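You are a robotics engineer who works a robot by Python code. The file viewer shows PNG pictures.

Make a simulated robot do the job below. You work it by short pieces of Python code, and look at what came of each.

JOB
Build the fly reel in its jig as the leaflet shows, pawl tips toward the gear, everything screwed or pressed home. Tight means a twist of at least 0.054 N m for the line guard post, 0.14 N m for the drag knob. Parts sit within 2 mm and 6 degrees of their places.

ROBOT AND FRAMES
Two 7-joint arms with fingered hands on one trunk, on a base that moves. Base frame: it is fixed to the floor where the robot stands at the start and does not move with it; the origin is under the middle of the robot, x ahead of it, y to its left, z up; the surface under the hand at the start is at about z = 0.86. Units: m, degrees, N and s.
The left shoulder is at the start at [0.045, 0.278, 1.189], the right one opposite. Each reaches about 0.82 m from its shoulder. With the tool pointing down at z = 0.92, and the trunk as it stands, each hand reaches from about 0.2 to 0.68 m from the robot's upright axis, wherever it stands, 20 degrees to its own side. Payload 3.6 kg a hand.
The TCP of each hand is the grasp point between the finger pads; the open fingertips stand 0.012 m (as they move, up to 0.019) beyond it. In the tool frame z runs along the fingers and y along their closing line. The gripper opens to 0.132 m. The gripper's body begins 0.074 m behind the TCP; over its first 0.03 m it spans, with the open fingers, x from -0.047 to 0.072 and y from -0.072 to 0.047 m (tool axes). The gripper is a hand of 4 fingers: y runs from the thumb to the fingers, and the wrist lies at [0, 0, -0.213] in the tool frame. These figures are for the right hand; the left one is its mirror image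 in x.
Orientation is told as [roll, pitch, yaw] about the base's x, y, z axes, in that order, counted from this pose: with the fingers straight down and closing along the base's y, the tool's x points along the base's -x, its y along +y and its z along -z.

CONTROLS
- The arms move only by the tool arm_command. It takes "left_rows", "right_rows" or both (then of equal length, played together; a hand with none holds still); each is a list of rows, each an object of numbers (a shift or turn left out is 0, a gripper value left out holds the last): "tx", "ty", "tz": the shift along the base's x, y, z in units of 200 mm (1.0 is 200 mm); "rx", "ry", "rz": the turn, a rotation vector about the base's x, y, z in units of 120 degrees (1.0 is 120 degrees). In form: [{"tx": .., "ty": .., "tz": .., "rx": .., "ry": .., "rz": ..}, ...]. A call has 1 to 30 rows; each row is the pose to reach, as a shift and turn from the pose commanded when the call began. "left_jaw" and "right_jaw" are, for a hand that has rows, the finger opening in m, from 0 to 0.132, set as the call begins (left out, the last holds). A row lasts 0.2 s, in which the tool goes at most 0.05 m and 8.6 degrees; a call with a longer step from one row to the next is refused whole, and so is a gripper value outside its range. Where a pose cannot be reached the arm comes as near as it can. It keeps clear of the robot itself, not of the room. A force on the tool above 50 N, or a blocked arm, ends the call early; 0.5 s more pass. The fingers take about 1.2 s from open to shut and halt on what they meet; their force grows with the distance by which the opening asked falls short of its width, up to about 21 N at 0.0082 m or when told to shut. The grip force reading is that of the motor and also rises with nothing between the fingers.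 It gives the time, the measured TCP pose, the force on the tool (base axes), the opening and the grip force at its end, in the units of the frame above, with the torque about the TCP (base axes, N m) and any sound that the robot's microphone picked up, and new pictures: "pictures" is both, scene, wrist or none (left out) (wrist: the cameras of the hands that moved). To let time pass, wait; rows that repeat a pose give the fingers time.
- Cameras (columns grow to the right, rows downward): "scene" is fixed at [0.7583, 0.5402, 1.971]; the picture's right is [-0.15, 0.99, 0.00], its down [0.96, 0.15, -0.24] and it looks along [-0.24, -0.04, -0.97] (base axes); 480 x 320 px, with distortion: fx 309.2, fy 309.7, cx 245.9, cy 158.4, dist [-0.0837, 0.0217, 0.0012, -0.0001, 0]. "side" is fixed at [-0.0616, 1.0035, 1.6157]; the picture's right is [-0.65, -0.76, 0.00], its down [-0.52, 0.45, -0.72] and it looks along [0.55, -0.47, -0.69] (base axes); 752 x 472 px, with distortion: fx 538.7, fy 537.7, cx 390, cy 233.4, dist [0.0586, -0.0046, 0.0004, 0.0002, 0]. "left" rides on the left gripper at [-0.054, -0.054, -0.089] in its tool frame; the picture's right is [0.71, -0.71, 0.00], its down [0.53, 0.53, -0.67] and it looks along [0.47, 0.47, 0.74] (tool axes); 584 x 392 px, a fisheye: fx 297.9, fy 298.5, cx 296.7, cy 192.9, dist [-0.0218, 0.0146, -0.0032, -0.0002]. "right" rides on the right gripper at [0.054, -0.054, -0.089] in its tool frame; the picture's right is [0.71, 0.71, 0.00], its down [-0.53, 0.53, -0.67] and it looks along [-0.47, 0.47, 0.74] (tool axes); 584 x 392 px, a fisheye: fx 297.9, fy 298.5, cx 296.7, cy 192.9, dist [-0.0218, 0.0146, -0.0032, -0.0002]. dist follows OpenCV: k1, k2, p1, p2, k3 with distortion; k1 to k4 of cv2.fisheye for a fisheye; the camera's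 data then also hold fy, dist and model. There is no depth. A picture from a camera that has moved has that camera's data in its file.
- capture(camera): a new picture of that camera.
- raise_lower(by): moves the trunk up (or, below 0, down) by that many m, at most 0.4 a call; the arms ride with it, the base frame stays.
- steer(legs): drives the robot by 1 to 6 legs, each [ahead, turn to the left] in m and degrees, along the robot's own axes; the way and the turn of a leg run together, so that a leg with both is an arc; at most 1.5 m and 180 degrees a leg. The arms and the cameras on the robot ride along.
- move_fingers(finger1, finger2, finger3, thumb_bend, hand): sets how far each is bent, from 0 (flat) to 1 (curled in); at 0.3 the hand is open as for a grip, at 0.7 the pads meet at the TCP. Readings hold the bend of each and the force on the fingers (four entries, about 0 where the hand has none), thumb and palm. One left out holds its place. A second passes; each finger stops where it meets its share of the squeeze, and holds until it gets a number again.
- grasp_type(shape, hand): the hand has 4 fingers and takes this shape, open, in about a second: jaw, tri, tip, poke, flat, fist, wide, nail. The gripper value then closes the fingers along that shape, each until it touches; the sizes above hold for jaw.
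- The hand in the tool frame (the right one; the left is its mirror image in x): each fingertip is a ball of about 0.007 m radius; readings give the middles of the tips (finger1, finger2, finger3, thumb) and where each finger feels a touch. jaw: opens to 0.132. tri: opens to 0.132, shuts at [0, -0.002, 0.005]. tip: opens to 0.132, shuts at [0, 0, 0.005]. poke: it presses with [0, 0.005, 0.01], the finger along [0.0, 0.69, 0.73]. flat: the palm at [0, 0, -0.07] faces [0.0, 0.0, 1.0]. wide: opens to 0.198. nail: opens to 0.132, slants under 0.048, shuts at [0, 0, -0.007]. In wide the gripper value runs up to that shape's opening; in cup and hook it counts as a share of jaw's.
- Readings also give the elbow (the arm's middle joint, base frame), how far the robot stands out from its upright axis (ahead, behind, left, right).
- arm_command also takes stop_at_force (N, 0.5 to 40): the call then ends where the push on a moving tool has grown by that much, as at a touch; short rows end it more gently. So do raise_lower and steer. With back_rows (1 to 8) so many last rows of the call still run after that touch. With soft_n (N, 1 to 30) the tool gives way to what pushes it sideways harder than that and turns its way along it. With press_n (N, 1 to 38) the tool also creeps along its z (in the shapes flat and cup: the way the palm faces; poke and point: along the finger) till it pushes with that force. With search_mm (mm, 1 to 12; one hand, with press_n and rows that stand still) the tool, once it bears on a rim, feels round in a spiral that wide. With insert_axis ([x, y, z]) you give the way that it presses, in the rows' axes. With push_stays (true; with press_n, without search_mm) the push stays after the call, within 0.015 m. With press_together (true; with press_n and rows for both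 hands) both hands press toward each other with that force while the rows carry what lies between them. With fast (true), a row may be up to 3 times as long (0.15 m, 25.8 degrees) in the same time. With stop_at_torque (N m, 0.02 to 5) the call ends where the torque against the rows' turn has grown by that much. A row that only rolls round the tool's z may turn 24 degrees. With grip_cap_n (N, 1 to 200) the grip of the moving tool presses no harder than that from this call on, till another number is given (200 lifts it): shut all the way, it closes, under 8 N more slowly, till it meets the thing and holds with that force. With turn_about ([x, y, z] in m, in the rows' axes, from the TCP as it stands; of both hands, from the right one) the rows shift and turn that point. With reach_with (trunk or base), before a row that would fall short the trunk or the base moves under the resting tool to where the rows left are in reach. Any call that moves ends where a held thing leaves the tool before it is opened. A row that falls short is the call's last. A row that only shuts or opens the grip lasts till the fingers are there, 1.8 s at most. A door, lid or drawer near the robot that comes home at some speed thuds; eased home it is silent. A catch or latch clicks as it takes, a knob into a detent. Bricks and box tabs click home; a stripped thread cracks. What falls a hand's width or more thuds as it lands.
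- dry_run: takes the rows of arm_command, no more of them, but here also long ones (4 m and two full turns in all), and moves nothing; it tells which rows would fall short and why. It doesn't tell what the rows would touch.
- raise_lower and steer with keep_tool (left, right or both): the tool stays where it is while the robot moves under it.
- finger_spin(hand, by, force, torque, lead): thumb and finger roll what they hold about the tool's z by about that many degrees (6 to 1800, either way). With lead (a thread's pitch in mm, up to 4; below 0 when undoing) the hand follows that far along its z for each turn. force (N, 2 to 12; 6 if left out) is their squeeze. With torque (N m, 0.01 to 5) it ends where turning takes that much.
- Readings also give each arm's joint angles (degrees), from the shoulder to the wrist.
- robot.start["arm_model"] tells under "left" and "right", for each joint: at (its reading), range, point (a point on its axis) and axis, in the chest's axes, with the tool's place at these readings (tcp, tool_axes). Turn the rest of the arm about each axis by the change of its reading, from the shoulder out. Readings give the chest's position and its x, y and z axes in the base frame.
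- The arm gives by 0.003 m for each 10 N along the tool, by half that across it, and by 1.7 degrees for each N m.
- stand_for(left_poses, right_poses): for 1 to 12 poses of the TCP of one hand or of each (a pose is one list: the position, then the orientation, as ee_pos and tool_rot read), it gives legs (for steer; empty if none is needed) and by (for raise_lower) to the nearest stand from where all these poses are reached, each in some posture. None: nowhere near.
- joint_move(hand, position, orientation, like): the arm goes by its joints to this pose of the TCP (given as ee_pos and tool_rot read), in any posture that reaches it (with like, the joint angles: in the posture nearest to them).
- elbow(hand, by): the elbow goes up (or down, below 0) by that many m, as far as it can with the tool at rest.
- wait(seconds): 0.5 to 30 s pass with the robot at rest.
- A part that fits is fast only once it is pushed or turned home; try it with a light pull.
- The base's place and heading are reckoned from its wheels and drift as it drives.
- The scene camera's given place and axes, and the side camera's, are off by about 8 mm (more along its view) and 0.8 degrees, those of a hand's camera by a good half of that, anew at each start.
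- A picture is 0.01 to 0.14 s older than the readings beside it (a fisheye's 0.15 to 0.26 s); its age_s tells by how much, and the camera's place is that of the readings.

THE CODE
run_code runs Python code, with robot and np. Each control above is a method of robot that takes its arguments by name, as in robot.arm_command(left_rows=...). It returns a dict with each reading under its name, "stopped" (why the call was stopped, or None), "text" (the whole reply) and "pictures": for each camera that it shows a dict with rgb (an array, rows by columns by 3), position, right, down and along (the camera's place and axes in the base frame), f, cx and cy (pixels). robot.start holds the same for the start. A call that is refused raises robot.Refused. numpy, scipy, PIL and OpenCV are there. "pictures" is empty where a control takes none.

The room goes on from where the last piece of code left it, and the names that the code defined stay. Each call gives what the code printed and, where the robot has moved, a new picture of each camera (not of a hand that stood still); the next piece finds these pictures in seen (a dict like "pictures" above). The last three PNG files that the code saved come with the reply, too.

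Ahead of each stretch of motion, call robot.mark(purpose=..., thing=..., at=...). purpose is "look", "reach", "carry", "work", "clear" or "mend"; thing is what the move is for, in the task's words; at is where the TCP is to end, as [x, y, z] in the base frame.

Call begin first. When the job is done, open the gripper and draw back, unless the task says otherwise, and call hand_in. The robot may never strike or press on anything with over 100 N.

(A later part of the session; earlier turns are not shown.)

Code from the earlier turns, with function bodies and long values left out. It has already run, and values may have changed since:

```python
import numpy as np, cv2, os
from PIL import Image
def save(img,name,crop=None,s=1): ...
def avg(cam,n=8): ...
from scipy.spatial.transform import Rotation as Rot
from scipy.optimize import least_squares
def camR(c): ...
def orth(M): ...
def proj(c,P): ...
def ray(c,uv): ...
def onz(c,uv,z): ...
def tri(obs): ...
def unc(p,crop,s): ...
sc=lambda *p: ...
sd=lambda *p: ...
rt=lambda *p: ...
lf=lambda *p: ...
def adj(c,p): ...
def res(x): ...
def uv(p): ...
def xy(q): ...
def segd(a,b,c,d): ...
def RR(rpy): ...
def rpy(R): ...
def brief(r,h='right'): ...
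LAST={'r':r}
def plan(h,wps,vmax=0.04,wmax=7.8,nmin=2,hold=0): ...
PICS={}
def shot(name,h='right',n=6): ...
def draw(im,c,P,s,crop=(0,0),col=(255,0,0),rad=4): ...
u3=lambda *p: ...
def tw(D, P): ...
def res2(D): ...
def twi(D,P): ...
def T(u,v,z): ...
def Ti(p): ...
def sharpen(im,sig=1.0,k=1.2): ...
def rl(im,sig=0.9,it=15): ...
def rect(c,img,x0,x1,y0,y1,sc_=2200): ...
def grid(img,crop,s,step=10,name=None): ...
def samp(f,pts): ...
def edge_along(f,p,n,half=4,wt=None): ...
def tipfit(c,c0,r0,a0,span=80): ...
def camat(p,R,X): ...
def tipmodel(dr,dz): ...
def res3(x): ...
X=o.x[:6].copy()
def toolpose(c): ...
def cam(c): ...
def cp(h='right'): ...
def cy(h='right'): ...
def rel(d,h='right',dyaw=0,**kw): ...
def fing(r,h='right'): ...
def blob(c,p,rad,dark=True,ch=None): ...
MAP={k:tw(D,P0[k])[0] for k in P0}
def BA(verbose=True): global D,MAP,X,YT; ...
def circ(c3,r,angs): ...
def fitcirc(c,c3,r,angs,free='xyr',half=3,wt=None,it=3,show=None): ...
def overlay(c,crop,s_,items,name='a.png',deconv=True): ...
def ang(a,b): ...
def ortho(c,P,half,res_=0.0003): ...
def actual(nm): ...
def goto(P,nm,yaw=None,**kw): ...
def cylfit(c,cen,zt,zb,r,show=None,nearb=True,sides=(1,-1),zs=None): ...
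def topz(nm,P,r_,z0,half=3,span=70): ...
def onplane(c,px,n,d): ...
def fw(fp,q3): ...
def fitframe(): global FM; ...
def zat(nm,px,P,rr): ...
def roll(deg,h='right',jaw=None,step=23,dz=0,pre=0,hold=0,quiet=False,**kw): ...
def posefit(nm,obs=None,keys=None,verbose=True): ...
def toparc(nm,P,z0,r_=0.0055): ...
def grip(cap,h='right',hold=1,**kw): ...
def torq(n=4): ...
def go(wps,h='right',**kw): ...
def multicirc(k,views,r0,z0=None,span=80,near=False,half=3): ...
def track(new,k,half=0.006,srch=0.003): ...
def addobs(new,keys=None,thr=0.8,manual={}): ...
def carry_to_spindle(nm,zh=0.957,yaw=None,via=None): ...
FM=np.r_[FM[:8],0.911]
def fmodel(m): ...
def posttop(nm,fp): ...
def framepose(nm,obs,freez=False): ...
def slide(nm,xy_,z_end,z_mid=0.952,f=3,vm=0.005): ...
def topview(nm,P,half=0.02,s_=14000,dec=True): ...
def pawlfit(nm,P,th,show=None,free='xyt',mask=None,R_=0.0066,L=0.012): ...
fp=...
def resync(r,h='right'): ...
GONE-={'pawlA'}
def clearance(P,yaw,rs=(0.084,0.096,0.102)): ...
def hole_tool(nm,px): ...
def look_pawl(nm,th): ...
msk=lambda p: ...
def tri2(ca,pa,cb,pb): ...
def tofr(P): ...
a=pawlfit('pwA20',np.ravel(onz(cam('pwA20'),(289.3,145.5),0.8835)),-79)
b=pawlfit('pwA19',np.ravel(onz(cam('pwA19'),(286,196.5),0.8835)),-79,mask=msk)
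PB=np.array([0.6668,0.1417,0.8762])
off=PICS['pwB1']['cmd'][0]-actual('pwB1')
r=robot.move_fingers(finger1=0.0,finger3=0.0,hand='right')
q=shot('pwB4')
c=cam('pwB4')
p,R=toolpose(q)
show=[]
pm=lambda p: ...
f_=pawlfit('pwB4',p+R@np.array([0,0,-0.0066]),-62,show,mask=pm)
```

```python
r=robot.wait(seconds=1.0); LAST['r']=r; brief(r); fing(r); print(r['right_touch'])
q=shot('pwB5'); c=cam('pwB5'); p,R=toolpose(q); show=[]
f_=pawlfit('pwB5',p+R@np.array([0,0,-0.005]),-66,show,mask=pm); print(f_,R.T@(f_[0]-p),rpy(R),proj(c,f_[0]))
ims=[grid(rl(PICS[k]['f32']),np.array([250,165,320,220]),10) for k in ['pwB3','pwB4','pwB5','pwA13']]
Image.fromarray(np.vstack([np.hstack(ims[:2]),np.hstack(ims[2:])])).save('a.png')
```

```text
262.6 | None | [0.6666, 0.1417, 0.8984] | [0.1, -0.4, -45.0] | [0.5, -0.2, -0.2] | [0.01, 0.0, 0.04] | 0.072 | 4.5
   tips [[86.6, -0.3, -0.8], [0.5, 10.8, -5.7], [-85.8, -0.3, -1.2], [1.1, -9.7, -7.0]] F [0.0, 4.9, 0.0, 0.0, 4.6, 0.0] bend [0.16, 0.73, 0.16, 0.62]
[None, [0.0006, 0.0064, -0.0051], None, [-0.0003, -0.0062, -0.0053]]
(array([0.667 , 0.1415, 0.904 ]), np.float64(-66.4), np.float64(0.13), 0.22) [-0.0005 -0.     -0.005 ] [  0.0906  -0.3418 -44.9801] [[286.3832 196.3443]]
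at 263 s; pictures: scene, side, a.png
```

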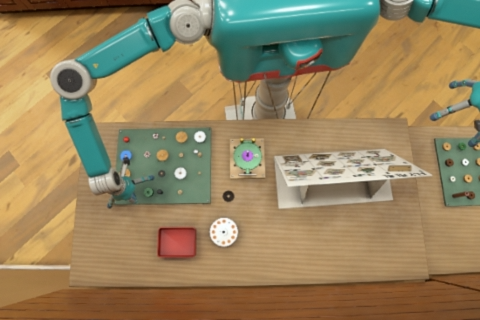

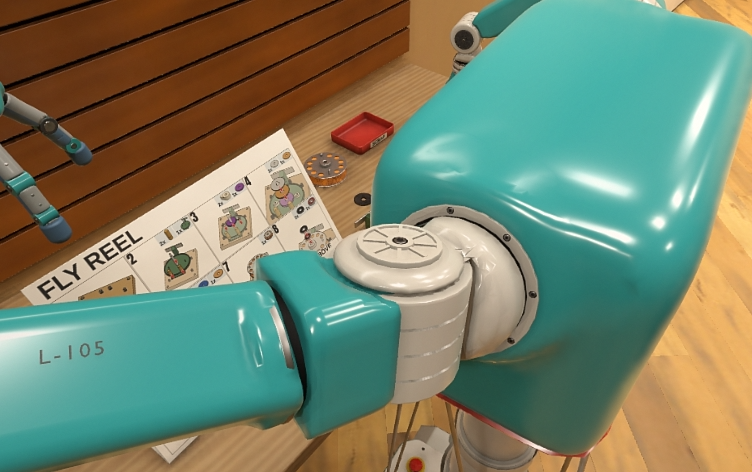

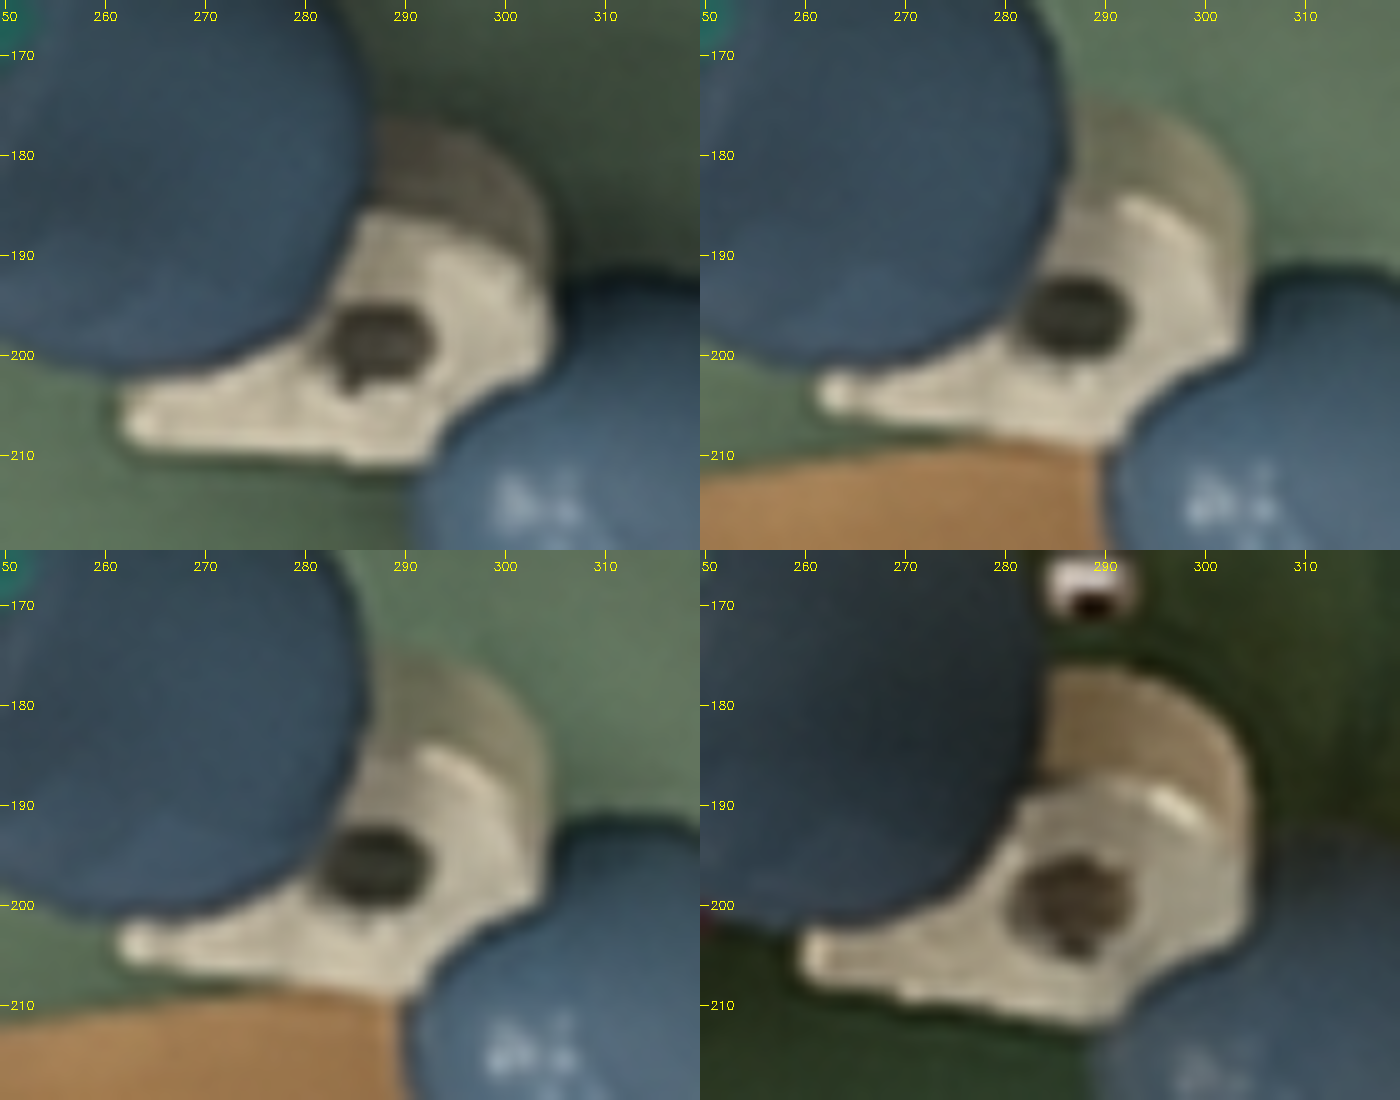

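```python
fp=np.array([0.4647,0.5215,np.radians(9.5),0.9117]); ppR=np.ravel(fw(fp[:3],fmodel(FM)['ppR'])); print(ppR)
robot.mark(purpose='carry',thing='pawl',at=[float(ppR[0]),float(ppR[1]),0.88])
E=[0,-3.0,120.0]
r=go([((0.655,0.17,0.94),-25),((0.57,0.32,0.965),45),((0.485,0.46,0.965),[0,-1.5,105]),((ppR[0]+0.001,ppR[1]-0.002,0.952),[0,-3,119]),((ppR[0],ppR[1],0.935),E)],wmax=8.2)
fing(r)
r=go([((ppR[0],ppR[1],0.902),E)],vmax=0.012,hold=2,stop_at_force=3)
fing(r)
q=shot('pwB6')
posefit('pwB6',keys=['jscrFL','jscrFR','pinFR','pinFL','pinS1','pinS2','jscrNR','matscrew_FL','matscrew_NL','steelA','peg3'])
Image.fromarray(cv2.resize(rl(q['f32']).clip(0,255).astype(np.uint8),None,fx=2.5,fy=2.5,interpolation=cv2.INTER_CUBIC)).save('a.png')
```

```text
[0.4702 0.4889 0.8841]
267.4 | None | [0.473, 0.4878, 0.9334] | [-0.1, -3.2, 120.2] | [-0.3, -1.0, -0.3] | [0.01, 0.02, -0.02] | 0.072 | 4.4
   meas-cmd mm [ 2.8 -1.1 -1.6] elbow [0.5287, 0.2055, 1.2271] q [57.8, 54.3, -84.9, 126.9, 62.1, -73.3, -104.3]
    ["right joints allow a turn about the tool's z of: [300.0, -110.0]"]
   tips [[86.2, -0.1, -2.7], [0.5, 10.8, -5.7], [-85.8, -0.3, -1.2], [1.1, -9.7, -7.0]] F [0.0, 4.3, 0.0, 0.0, 4.8, 0.0] bend [0.16, 0.73, 0.16, 0.62]
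269.3 | None | [0.472, 0.4878, 0.8997] | [0.0, -2.9, 120.1] | [-0.1, 0.4, 0.5] | [-0.01, -0.01, 0.01] | 0.072 | 4.4
   meas-cmd mm [ 1.8 -1.1 -2.3] elbow [0.5242, 0.2058, 1.2099] q [54.7, 51.9, -87.1, 122.8, 57.9, -70.8, -105.0]
    ["right joints allow a turn about the tool's z of: [320.0, -120.0]"]
   tips [[86.2, -0.1, -2.7], [0.5, 10.8, -5.7], [-85.8, -0.3, -1.2], [1.1, -9.7, -7.0]] F [0.0, 4.3, 0.0, 0.0, 4.8, 0.1] bend [0.16, 0.73, 0.16, 0.62]
pwB6 pose [0.4716 0.4883 0.9   ] [ -0.04  -3.   120.07] dp [-0.1  0.3 -0.3] n 1 err {'steelA': 0.1}
at 269 s; pictures: scene, right, side, a.png
```

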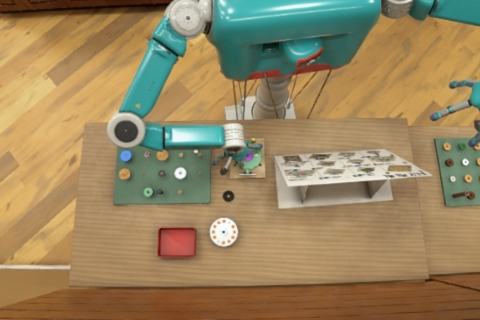

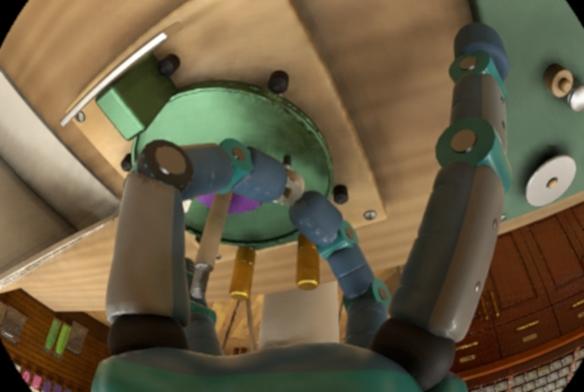

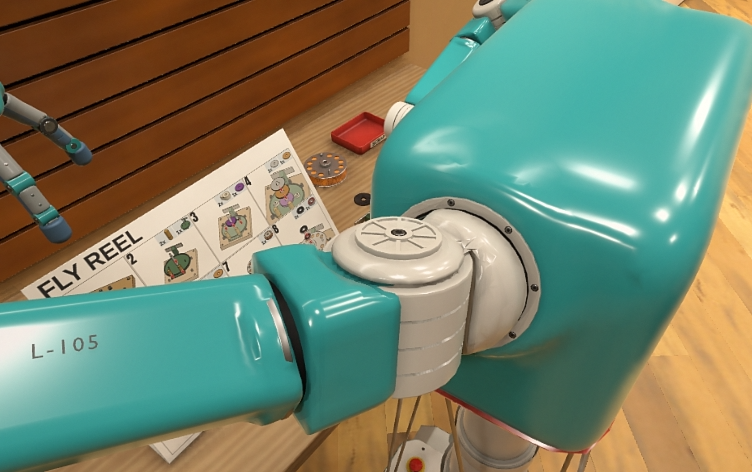

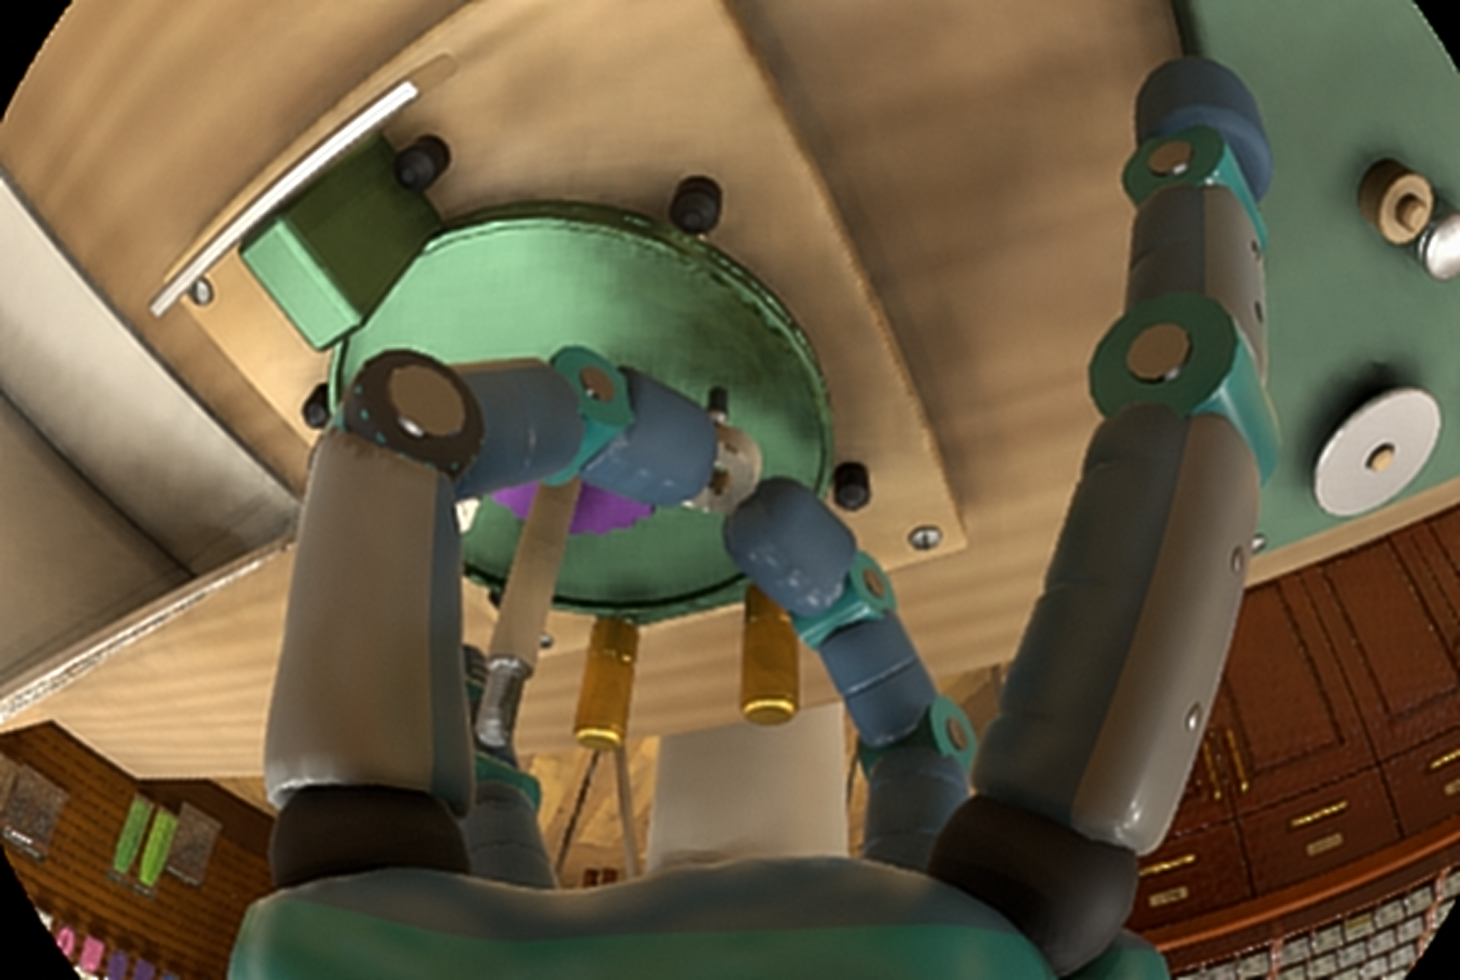

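```python
print(r['right_touch'])
ims=[grid(rl(PICS[k]['f32']),np.array([250,145,320,220]),11) for k in ['pwB5','pwB6']]
Image.fromarray(np.hstack(ims)).save('a.png')
```

```text
[None, [0.0004, 0.0064, -0.0002], None, [-0.0009, -0.0076, -0.0014]]
at 269 s; pictures: a.png
```

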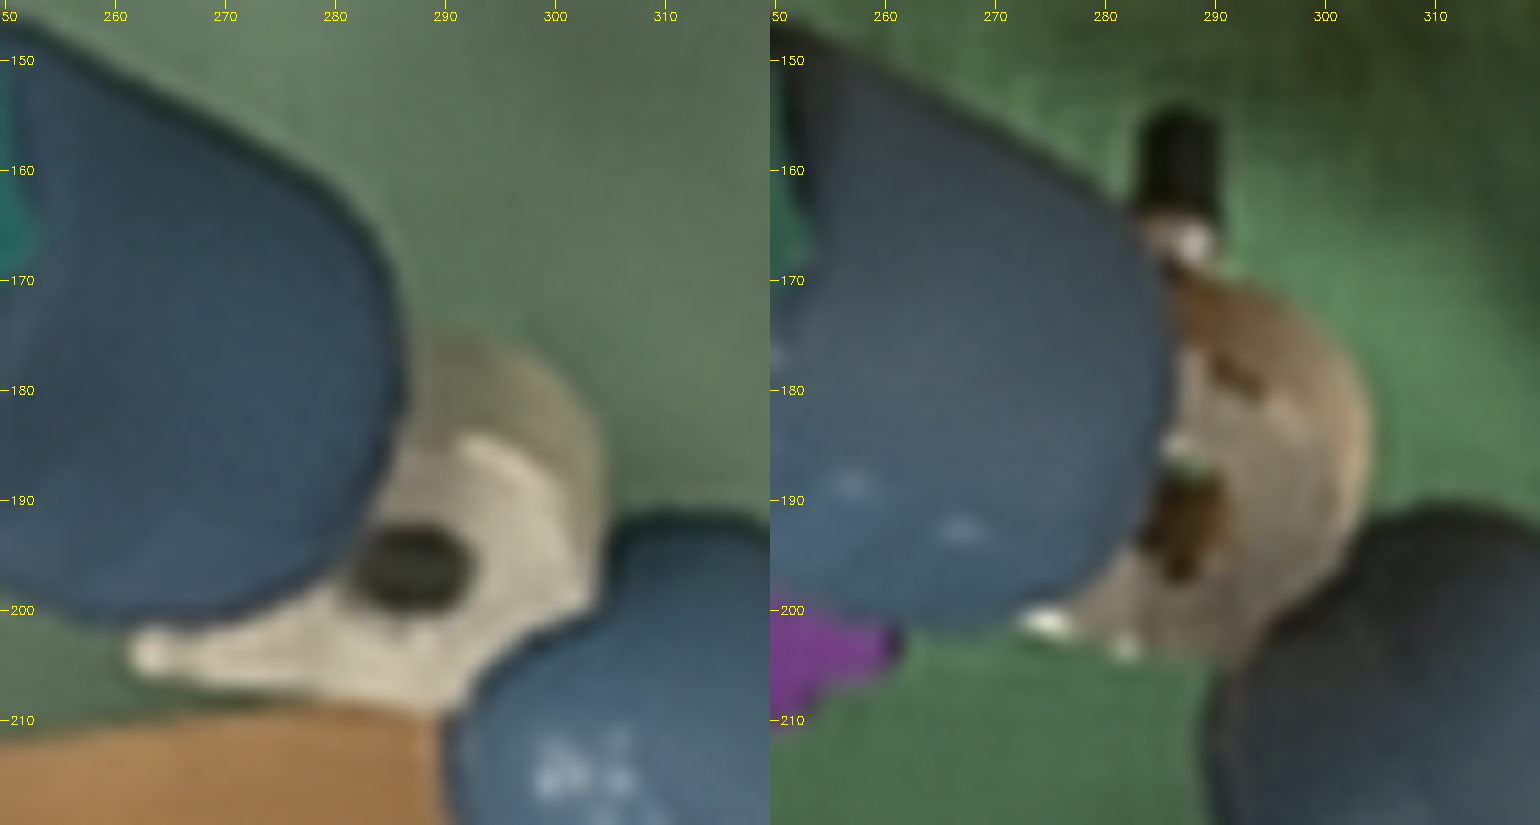

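```python
c=cam('pwB6'); p,R=PICS['pwB6']['pose']; show=[]
pm2=lambda p:((p[:,1]>200)&(p[:,0]<290)&(p[:,0]>274))|((p[:,0]>289)&(p[:,1]<195))
for zt in [-0.002,-0.003]:
    f_=pawlfit('pwB6',np.ravel(onz(c,(286,191.7),(p+R@np.array([0,0,zt]))[2])),93,show,mask=pm2); print(f_,R.T@(f_[0]-p),proj(c,f_[0]))
print(hole_tool('pwB6',(286.2,191.8)))
pin=np.ravel(onz(c,(286.4,166.6),0.8841)); print('pin',pin, np.ravel(onz(c,(286.8,157.2),0.8765)))
ob=posttop('pwB6',fp[:3]); print(ob)
M=fmodel(FM); pts=np.array([np.ravel(fw(fp[:3],M[k])) for k in M])
a=overlay(c,np.array([250,145,320,220]),11,show,name=None)
b=overlay(c,np.array([170,190,400,320]),5,[(proj(c,pts),proj(c,np.array([MAP[k] for k in ['jscrNR','jscrNL','pinNR']])))],name=None)
b=np.vstack([b,np.zeros((a.shape[0]-b.shape[0],b.shape[1],3),np.uint8)])
Image.fromarray(np.hstack([a,b])).save('a.png')
```

```text
(array([0.4707, 0.4889, 0.902 ]), np.float64(85.6), np.float64(1.04), 0.17) [-0.0011  0.0004 -0.0019] [[286.315  192.4933]]
(array([0.4716, 0.4889, 0.903 ]), np.float64(82.9), np.float64(0.69), 0.28) [-0.0007 -0.0003 -0.003 ] [[285.6445 192.7075]]
[-0.0013  0.0006 -0.0013]
pin [0.4696 0.4904 0.8841] [0.4691 0.4909 0.8765]
{}
at 269 s; pictures: a.png
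```

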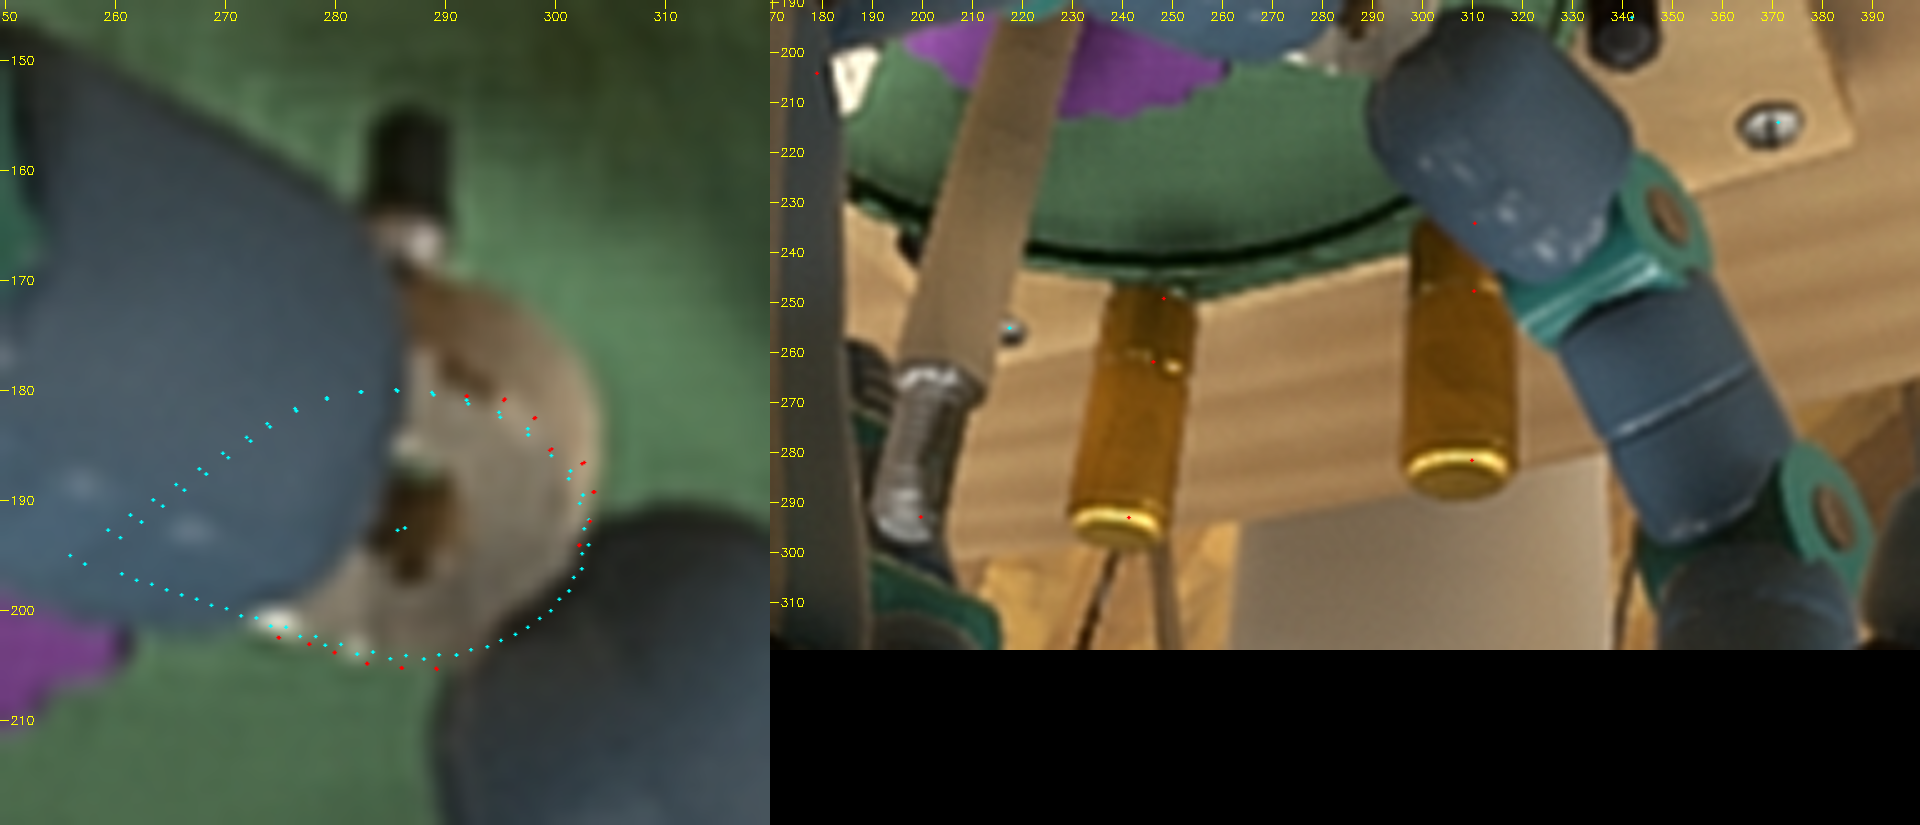

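```python
c=cam('pwB6'); ims=[]
for k in ['jscrNR','jscrNL','jscrFL','matscrew_NL','steelA','pinFR','pinNR','pinS1']:
    im=topview('pwB6',MAP[k],half=0.008,s_=22000); cv2.putText(im,k,(5,35),0,0.6,(255,255,0),1); ims.append(im)
Image.fromarray(np.vstack([np.hstack(ims[:4]),np.hstack(ims[4:])])).save('a.png'); print(ims[0].shape)
```

```text
(353, 353, 3)
at 269 s; pictures: a.png
```

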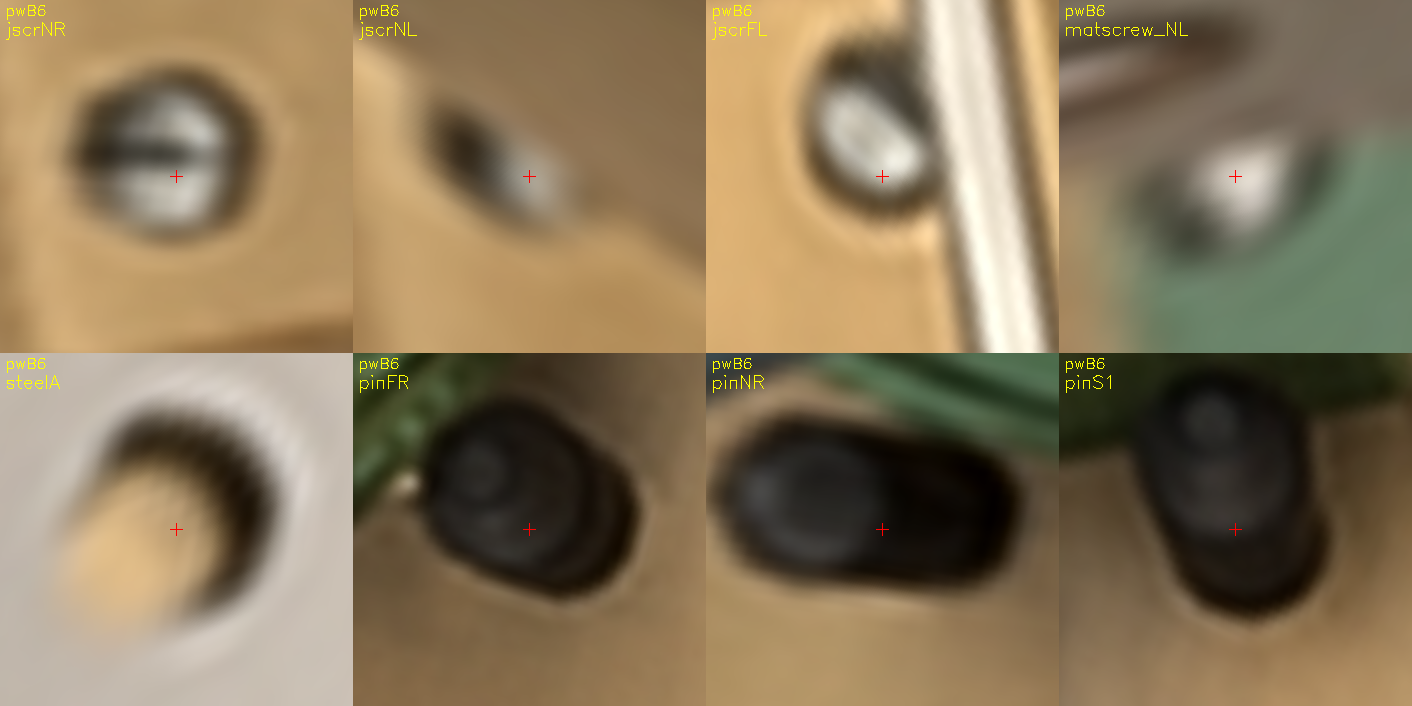

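```python
c=cam('pwB6')
offs={'jscrNR':(-0.45,1.05),'jscrFL':(0.05,2.2),'pinFR':(0.05,1.35),'pinNR':(-0.8,1.2),'pinS1':(0,1.55),'steelA':(-0.1,0.3)}
ob={k:tuple(proj(c,MAP[k]+np.r_[np.array(v)/1000,0])[0]) for k,v in offs.items()}
posefit('pwB6',obs=ob)
c=cam('pwB6'); p,R=PICS['pwB6']['pose']
PIN=np.ravel(onz(c,(286.4,166.6),0.8841)); print('pin',PIN, np.ravel(onz(c,(286.8,157.2),0.8765)),ppR)
HT=np.array([-0.0007,0.0,-0.0024+0.003]); print('hole',p+R@HT,np.round((p+R@HT-PIN)*1000,1))
print('cmd',PICS['pwB6']['cmd'][0]-p)
```

```text
pwB6 pose [0.4713 0.4872 0.8992] [ -0.    -2.95 120.01] dp [-0.3 -0.8 -1. ] n 6 err {'jscrNR': 0.1, 'jscrFL': 0.2, 'pinFR': 0.2, 'pinNR': 0.5, 'pinS1': 0.2, 'steelA': 0.3}
pin [0.4699 0.4891 0.8841] [0.4693 0.4896 0.8765] [0.4702 0.4889 0.8841]
hole [0.471  0.4878 0.8987] [ 1.1 -1.3 14.6]
cmd [-0.0012  0.0017  0.0028]
at 269 s; pictures: none, as the robot has not moved
```

```python
PIN=np.array([0.4699,0.4891,0.8841])
d=PIN+[0,0,0.0025+0.0033]-(p+R@HT)
r=go([(cp()+d,E)],vmax=0.005,hold=2); fing(r); print(r['right_touch'])
q=shot('pwB7'); posefit('pwB7',keys=['jscrNR','jscrFL','pinFR','pinNR','pinS1','steelA'])
c=cam('pwB7'); p,R=PICS['pwB7']['pose']; show=[]
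f_=pawlfit('pwB7',np.ravel(onz(c,(286,191.7),(p+R@np.array([0,0,-0.0024]))[2])),86,show,mask=pm2); print(f_,R.T@(f_[0]-p),proj(c,f_[0]))
print('hole',np.round((p+R@HT-PIN)*1000,1))
overlay(c,np.array([250,145,320,220]),11,show+[(proj(c,PIN),proj(c,circ(PIN-[0,0,0.0076],0.0015,np.arange(0,360,30))))])
```

```text
270.4 | None | [0.472, 0.4891, 0.8913] | [0.0, -3.2, 120.1] | [-0.5, 0.2, -0.1] | [-0.01, -0.02, -0.01] | 0.072 | 4.6
   meas-cmd mm [ 2.9 -1.  -1.9] elbow [0.5214, 0.2093, 1.2063] q [54.0, 51.2, -87.6, 121.5, 56.9, -70.1, -105.3]
    ["right joints allow a turn about the tool's z of: [330.0, -120.0]"]
   tips [[86.2, -0.1, -2.7], [0.5, 10.8, -5.7], [-85.8, -0.3, -1.2], [1.1, -9.7, -7.0]] F [0.0, 4.1, 0.0, 0.1, 4.8, 0.0] bend [0.16, 0.73, 0.16, 0.62]
[None, [-0.0004, 0.0065, -0.0019], None, [0.0, -0.0074, -0.0003]]
pwB7 pose [0.4709 0.4877 0.8905] [ -0.07  -3.05 119.97] dp [-0.1 -1.  -1. ] n 5 err {'jscrNR': 0.1, 'pinFR': 0.4, 'pinNR': 0.6, 'pinS1': 0.2, 'steelA': 0.2}
(array([0.4713, 0.489 , 0.8929]), np.float64(76.8), np.float64(1.4), 0.06) [-0.001  -0.0009 -0.0023] [[283.9235 191.1674]]
hole [ 0.6 -0.7  5.8]
at 270 s; pictures: scene, right, side, a.png
```

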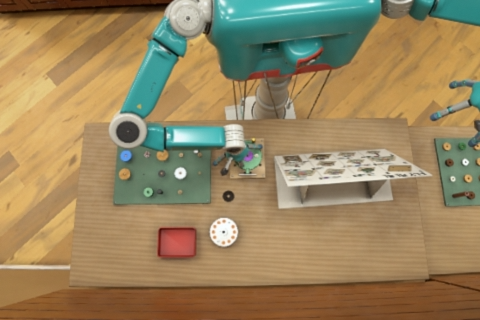

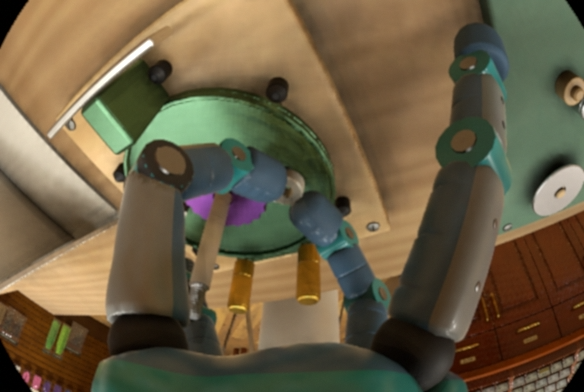

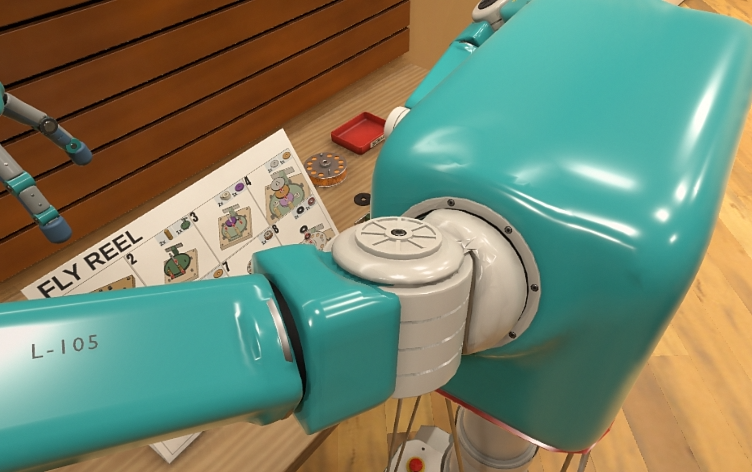

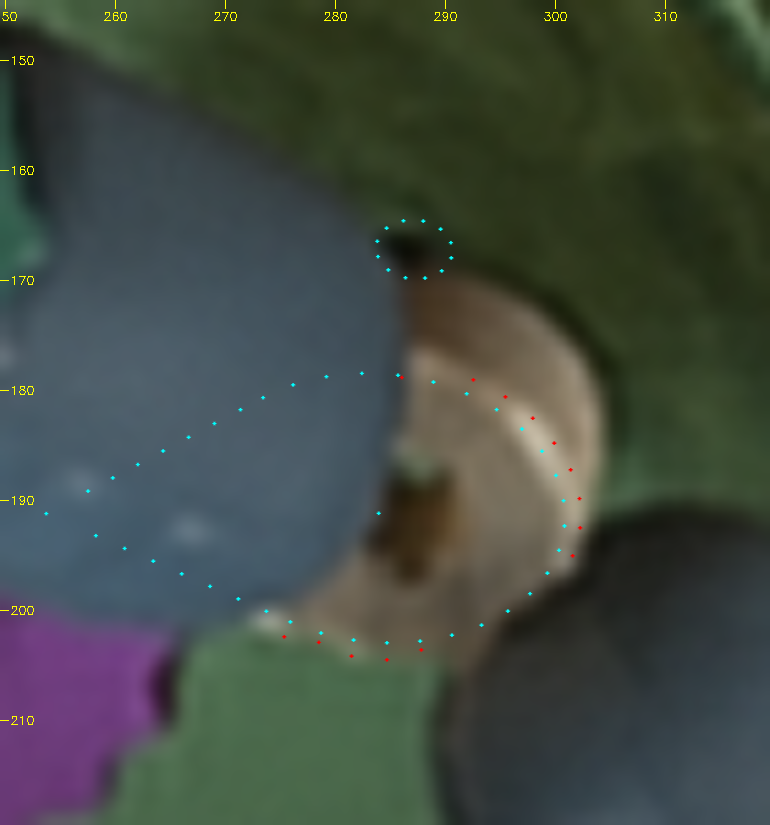

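```python
q=avg('right',24); PICS['pwB7']['f32']=q['f32']
def enh(f,crop,s_,g=0.7):
    a=rl(f); x0,y0,x1,y1=crop; sub=a[y0:y1,x0:x1]; lo,hi=np.percentile(sub,1),np.percentile(sub,99.7)
    return grid(np.clip((a-lo)/(hi-lo),0,1)**g*255,np.array(crop),s_)
Image.fromarray(np.hstack([enh(PICS[k]['f32'],[262,160,312,215],17,1.0) for k in ['pwB6','pwB7']])).save('a.png')
```

```text
Traceback (most recent call last):
  File "code114", line 6, in <module>
    Image.fromarray(np.hstack([enh(PICS[k]['f32'],[262,160,312,215],17,1.0) for k in ['pwB6','pwB7']])).save('a.png')
    ~~~~~~~~~~~~~~~^^^^^^^^^^^^^^^^^^^^^^^^^^^^^^^^^^^^^^^^^^^^^^^^^^^^^^^^^^^^^^^^^^^^^^^^^^^^^^^^^^^^
TypeError: Cannot handle this data type: (1, 1, 3), <f8
at 270 s; pictures: none, as the robot has not moved
```

```python
def enh(f,crop,s_,g=0.7):
    a=rl(f).astype(float); x0,y0,x1,y1=crop; sub=a[y0:y1,x0:x1]; lo,hi=np.percentile(sub,1),np.percentile(sub,99.7)
    return grid((np.clip((a-lo)/(hi-lo),0,1)**g*255).astype(np.uint8),np.array(crop),s_)
Image.fromarray(np.hstack([enh(PICS[k]['f32'],[262,160,312,215],17,1.0) for k in ['pwB6','pwB7']])).save('a.png')
```

```text
at 270 s; pictures: a.png
```

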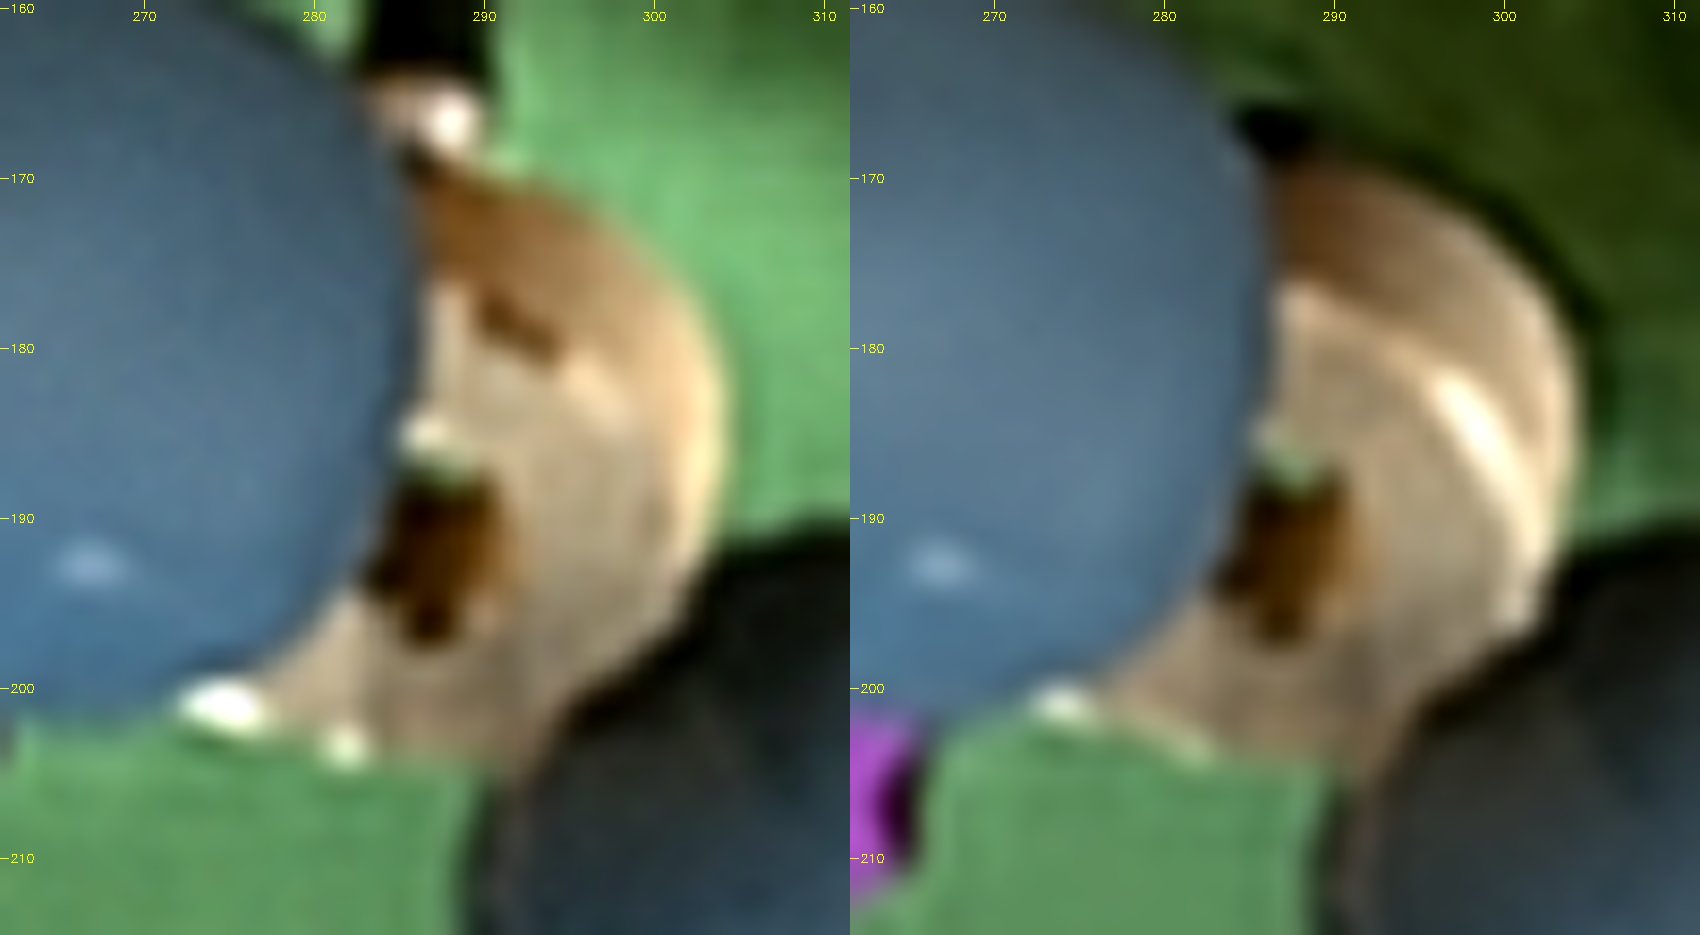

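```python
ct=camat(np.zeros(3),np.eye(3),X)
topP=np.array([(287.5,176),(290.5,177.6),(294,179.3),(297,181),(300,185),(302,190),(302.3,194),(290,204.8),(286,204.8),(282,204.3),(278,203),(273,201.5)])
botP=np.array([(289,168.6),(293,169.7),(297,172),(301,176),(303.5,180),(304.4,185)])
def pawl_outline(R_=0.0065,L=0.012):
    a0=np.arccos(R_/L); aa=np.linspace(a0,2*np.pi-a0,200); T1=R_*np.array([np.cos(a0),np.sin(a0)]); t=np.linspace(0,1,60)[:,None]
    return np.vstack([np.array([L,0])+(T1-[L,0])*t,R_*np.c_[np.cos(aa),np.sin(aa)],(T1*[1,-1])+(np.array([L,0])-T1*[1,-1])*t])
OL=pawl_outline()
def pw3(x,q2,z):   # tool frame; tip along -x turned by x[5]; z down
    Rm=Rot.from_rotvec([x[3],x[4],0]).as_matrix()@Rot.from_euler('z',np.pi+x[5]).as_matrix()
    return x[:3]+np.c_[q2,np.full(len(q2),z)]@Rm.T
def dpoly(P,C):
    a=C[:-1][None]; b=C[1:][None]; p=P[:,None]; t=np.clip(((p-a)*(b-a)).sum(2)/(((b-a)**2).sum(2)+1e-12),0,1); v=p-a-t[...,None]*(b-a); d=np.linalg.norm(v,axis=2); i=d.argmin(1); k=np.arange(len(P))
    e=(b-a)[0][i]; return d[k,i]*np.sign(e[:,0]*v[k,i,1]-e[:,1]*v[k,i,0])
for th in [0.0052,0.0058]:
    def f(x): return np.r_[dpoly(topP,proj(ct,pw3(x,OL,-th/2)))/0.4,dpoly(botP,proj(ct,pw3(x,OL,th/2)))/0.4,(x[1]-0.0005)/0.0005,(proj(ct,pw3(x,np.zeros((1,2)),-th/2-0.0004))[0]-[286,191.3])/1.0]
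    o=least_squares(f,[0,0,0.0005,0.0,0,0.5],x_scale=[0.001]*3+[0.1]*3); x=o.x
    print(np.round(x[:3]*1000,2),np.round(np.degrees(x[3:]),1),np.round(o.fun,1),'bottom',np.round(pw3(x,np.zeros((1,2)),0.0032)*1000,2))
XB=x
a=enh(PICS['pwB7']['f32'],[262,160,312,215],17,1.0)
for pts,col in [(proj(ct,pw3(x,OL,-th/2))[::4],(0,255,255)),(proj(ct,pw3(x,OL,th/2))[::4],(255,0,0)),(proj(ct,pw3(x,circ(np.zeros(3),0.002,np.arange(0,360,15))[:,:2],-th/2)),(0,255,255)),(proj(ct,pw3(x,circ(np.zeros(3),0.002,np.arange(0,360,15))[:,:2],th/2)),(255,0,0))]:
    for p_ in pts:
        u=(p_-[262,160]+0.5)*17-0.5; cv2.circle(a,(int(u[0]),int(u[1])),2,col,-1)
Image.fromarray(a).save('a.png')
```

```text
[ 0.46 -0.6  -0.89] [-15.3   1.8  18.6] [-0.4  1.2  0.9 -0.3  0.2  0.  -0.4 -0.5 -0.6 -1.3 -0.4  0.4 -2.1 -1.7 -0.8  0.2  0.3  0.9 -2.2 -0.6 -0.1] bottom [[0.56 0.24 2.2 ]]
[-0.16 -0.11  0.08] [-14.2  -0.2  22.6] [-0.9  0.9  0.8 -0.3  0.3  0.  -0.6 -0.2 -0.1 -0.8 -0.2  0.2 -1.4 -0.9 -0.1  0.6  0.2  0.1 -1.2 -0.6  0.1] bottom [[-0.17  0.68  3.18]]
at 270 s; pictures: a.png
```

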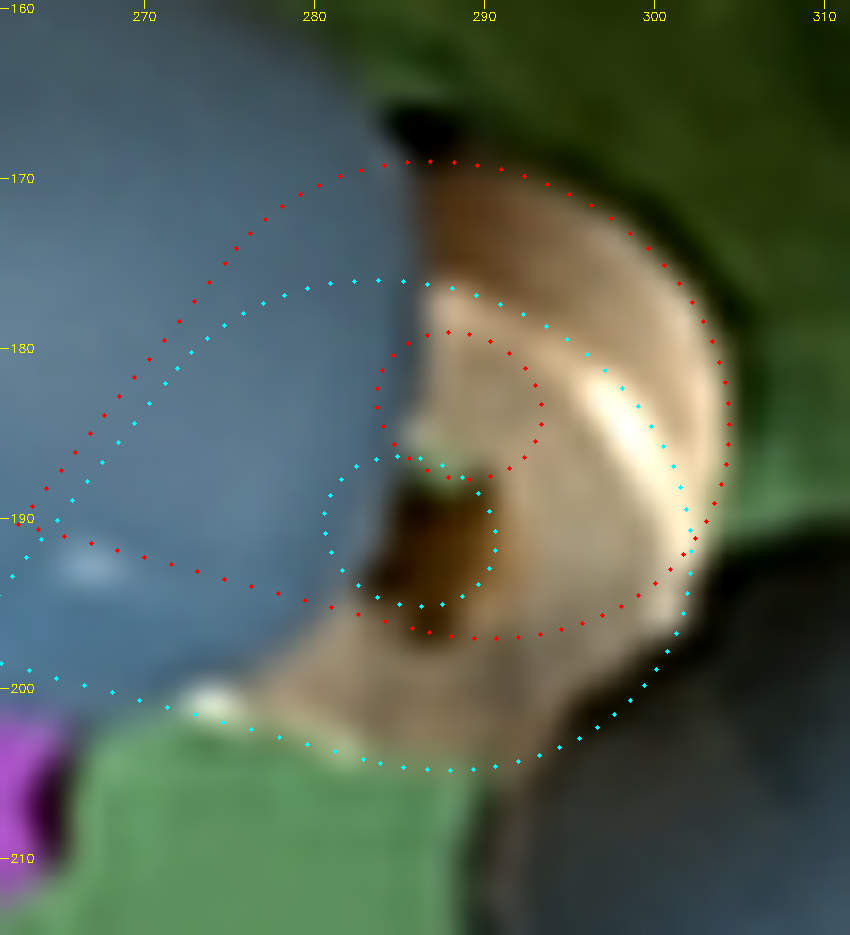

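```python
HT=np.array([-0.00017,0.0007,0.0032]); nT=Rot.from_rotvec([XB[3],XB[4],0]).as_matrix()@[0,0,-1]
E=[-11,-2.5,121.0]; print(np.degrees(np.arccos((RR(E)@nT)[2])))
p,R=PICS['pwB7']['pose']; print('now',np.round((p+R@HT-PIN)*1000,1))
off=PICS['pwB7']['cmd'][0]-p; print(off)
tg=PIN+[0,0,0.003]-RR(E)@HT
robot.mark(purpose='mend',thing='pawl',at=[float(v) for v in tg])
r=go([(tg+off,E)],vmax=0.003,wmax=4,hold=2); fing(r); print(r['right_touch'])
q=shot('pwB8',n=12); posefit('pwB8',keys=['jscrNR','jscrFL','pinFR','pinNR','pinS1','steelA'])
c=cam('pwB8'); p,R=PICS['pwB8']['pose']
print('hole',np.round((p+R@HT-PIN)*1000,1))
def drawpawl(nm,x,crop=[262,155,312,215],s_=17,extra=[]):
    a=enh(PICS[nm]['f32'],crop,s_,1.0); th=0.0058; hc=circ(np.zeros(3),0.0022,np.arange(0,360,15))[:,:2]
    for pts,col in [(proj(ct,pw3(x,OL,-th/2))[::4],(0,255,255)),(proj(ct,pw3(x,OL,th/2))[::4],(255,0,0)),(proj(ct,pw3(x,hc,-th/2)),(0,255,255)),(proj(ct,pw3(x,hc,th/2)),(255,0,0))]+extra:
        for p_ in pts:
            u=(p_-crop[:2]+0.5)*s_-0.5; cv2.circle(a,(int(u[0]),int(u[1])),2,col,-1)
    Image.fromarray(a).save('a.png')
drawpawl('pwB8',XB,extra=[(proj(c,circ(PIN-[0,0,0.0076],0.0015,np.arange(0,360,30))),(255,255,0)),(proj(c,circ(PIN,0.0015,np.arange(0,360,30))),(255,0,255))])
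```

```text
4.196767431017775
now [ 0.2 -1.4  3.2]
[-0.0018  0.0024  0.0027]
271.7 | None | [0.471, 0.4912, 0.8899] | [-11.0, -2.8, 121.2] | [-0.4, -0.3, -0.4] | [-0.01, -0.01, 0.02] | 0.072 | 4.1
   meas-cmd mm [ 2.7 -0.1 -3.2] elbow [0.5111, 0.1943, 1.1945] q [50.1, 52.5, -89.1, 127.8, 39.2, -70.5, -97.7]
    ["right joints allow a turn about the tool's z of: [310.0, -140.0]"]
   tips [[86.2, -0.1, -2.7], [0.5, 10.8, -5.7], [-85.8, -0.3, -1.2], [1.1, -9.7, -7.0]] F [0.0, 4.1, 0.0, 0.0, 4.7, 0.0] bend [0.16, 0.73, 0.16, 0.62]
[None, [0.0002, 0.0056, -0.0005], None, [-0.0003, -0.007, -0.0008]]
pwB8 pose [0.4705 0.4898 0.8905] [-10.99  -2.74 121.02] dp [ 0.2 -0.9 -0.2] n 4 err {'jscrNR': 0.2, 'pinFR': 0.1, 'pinNR': 0.5, 'pinS1': 0.2}
hole [0.4 0.9 3.1]
at 272 s; pictures: scene, right, side, a.png
```

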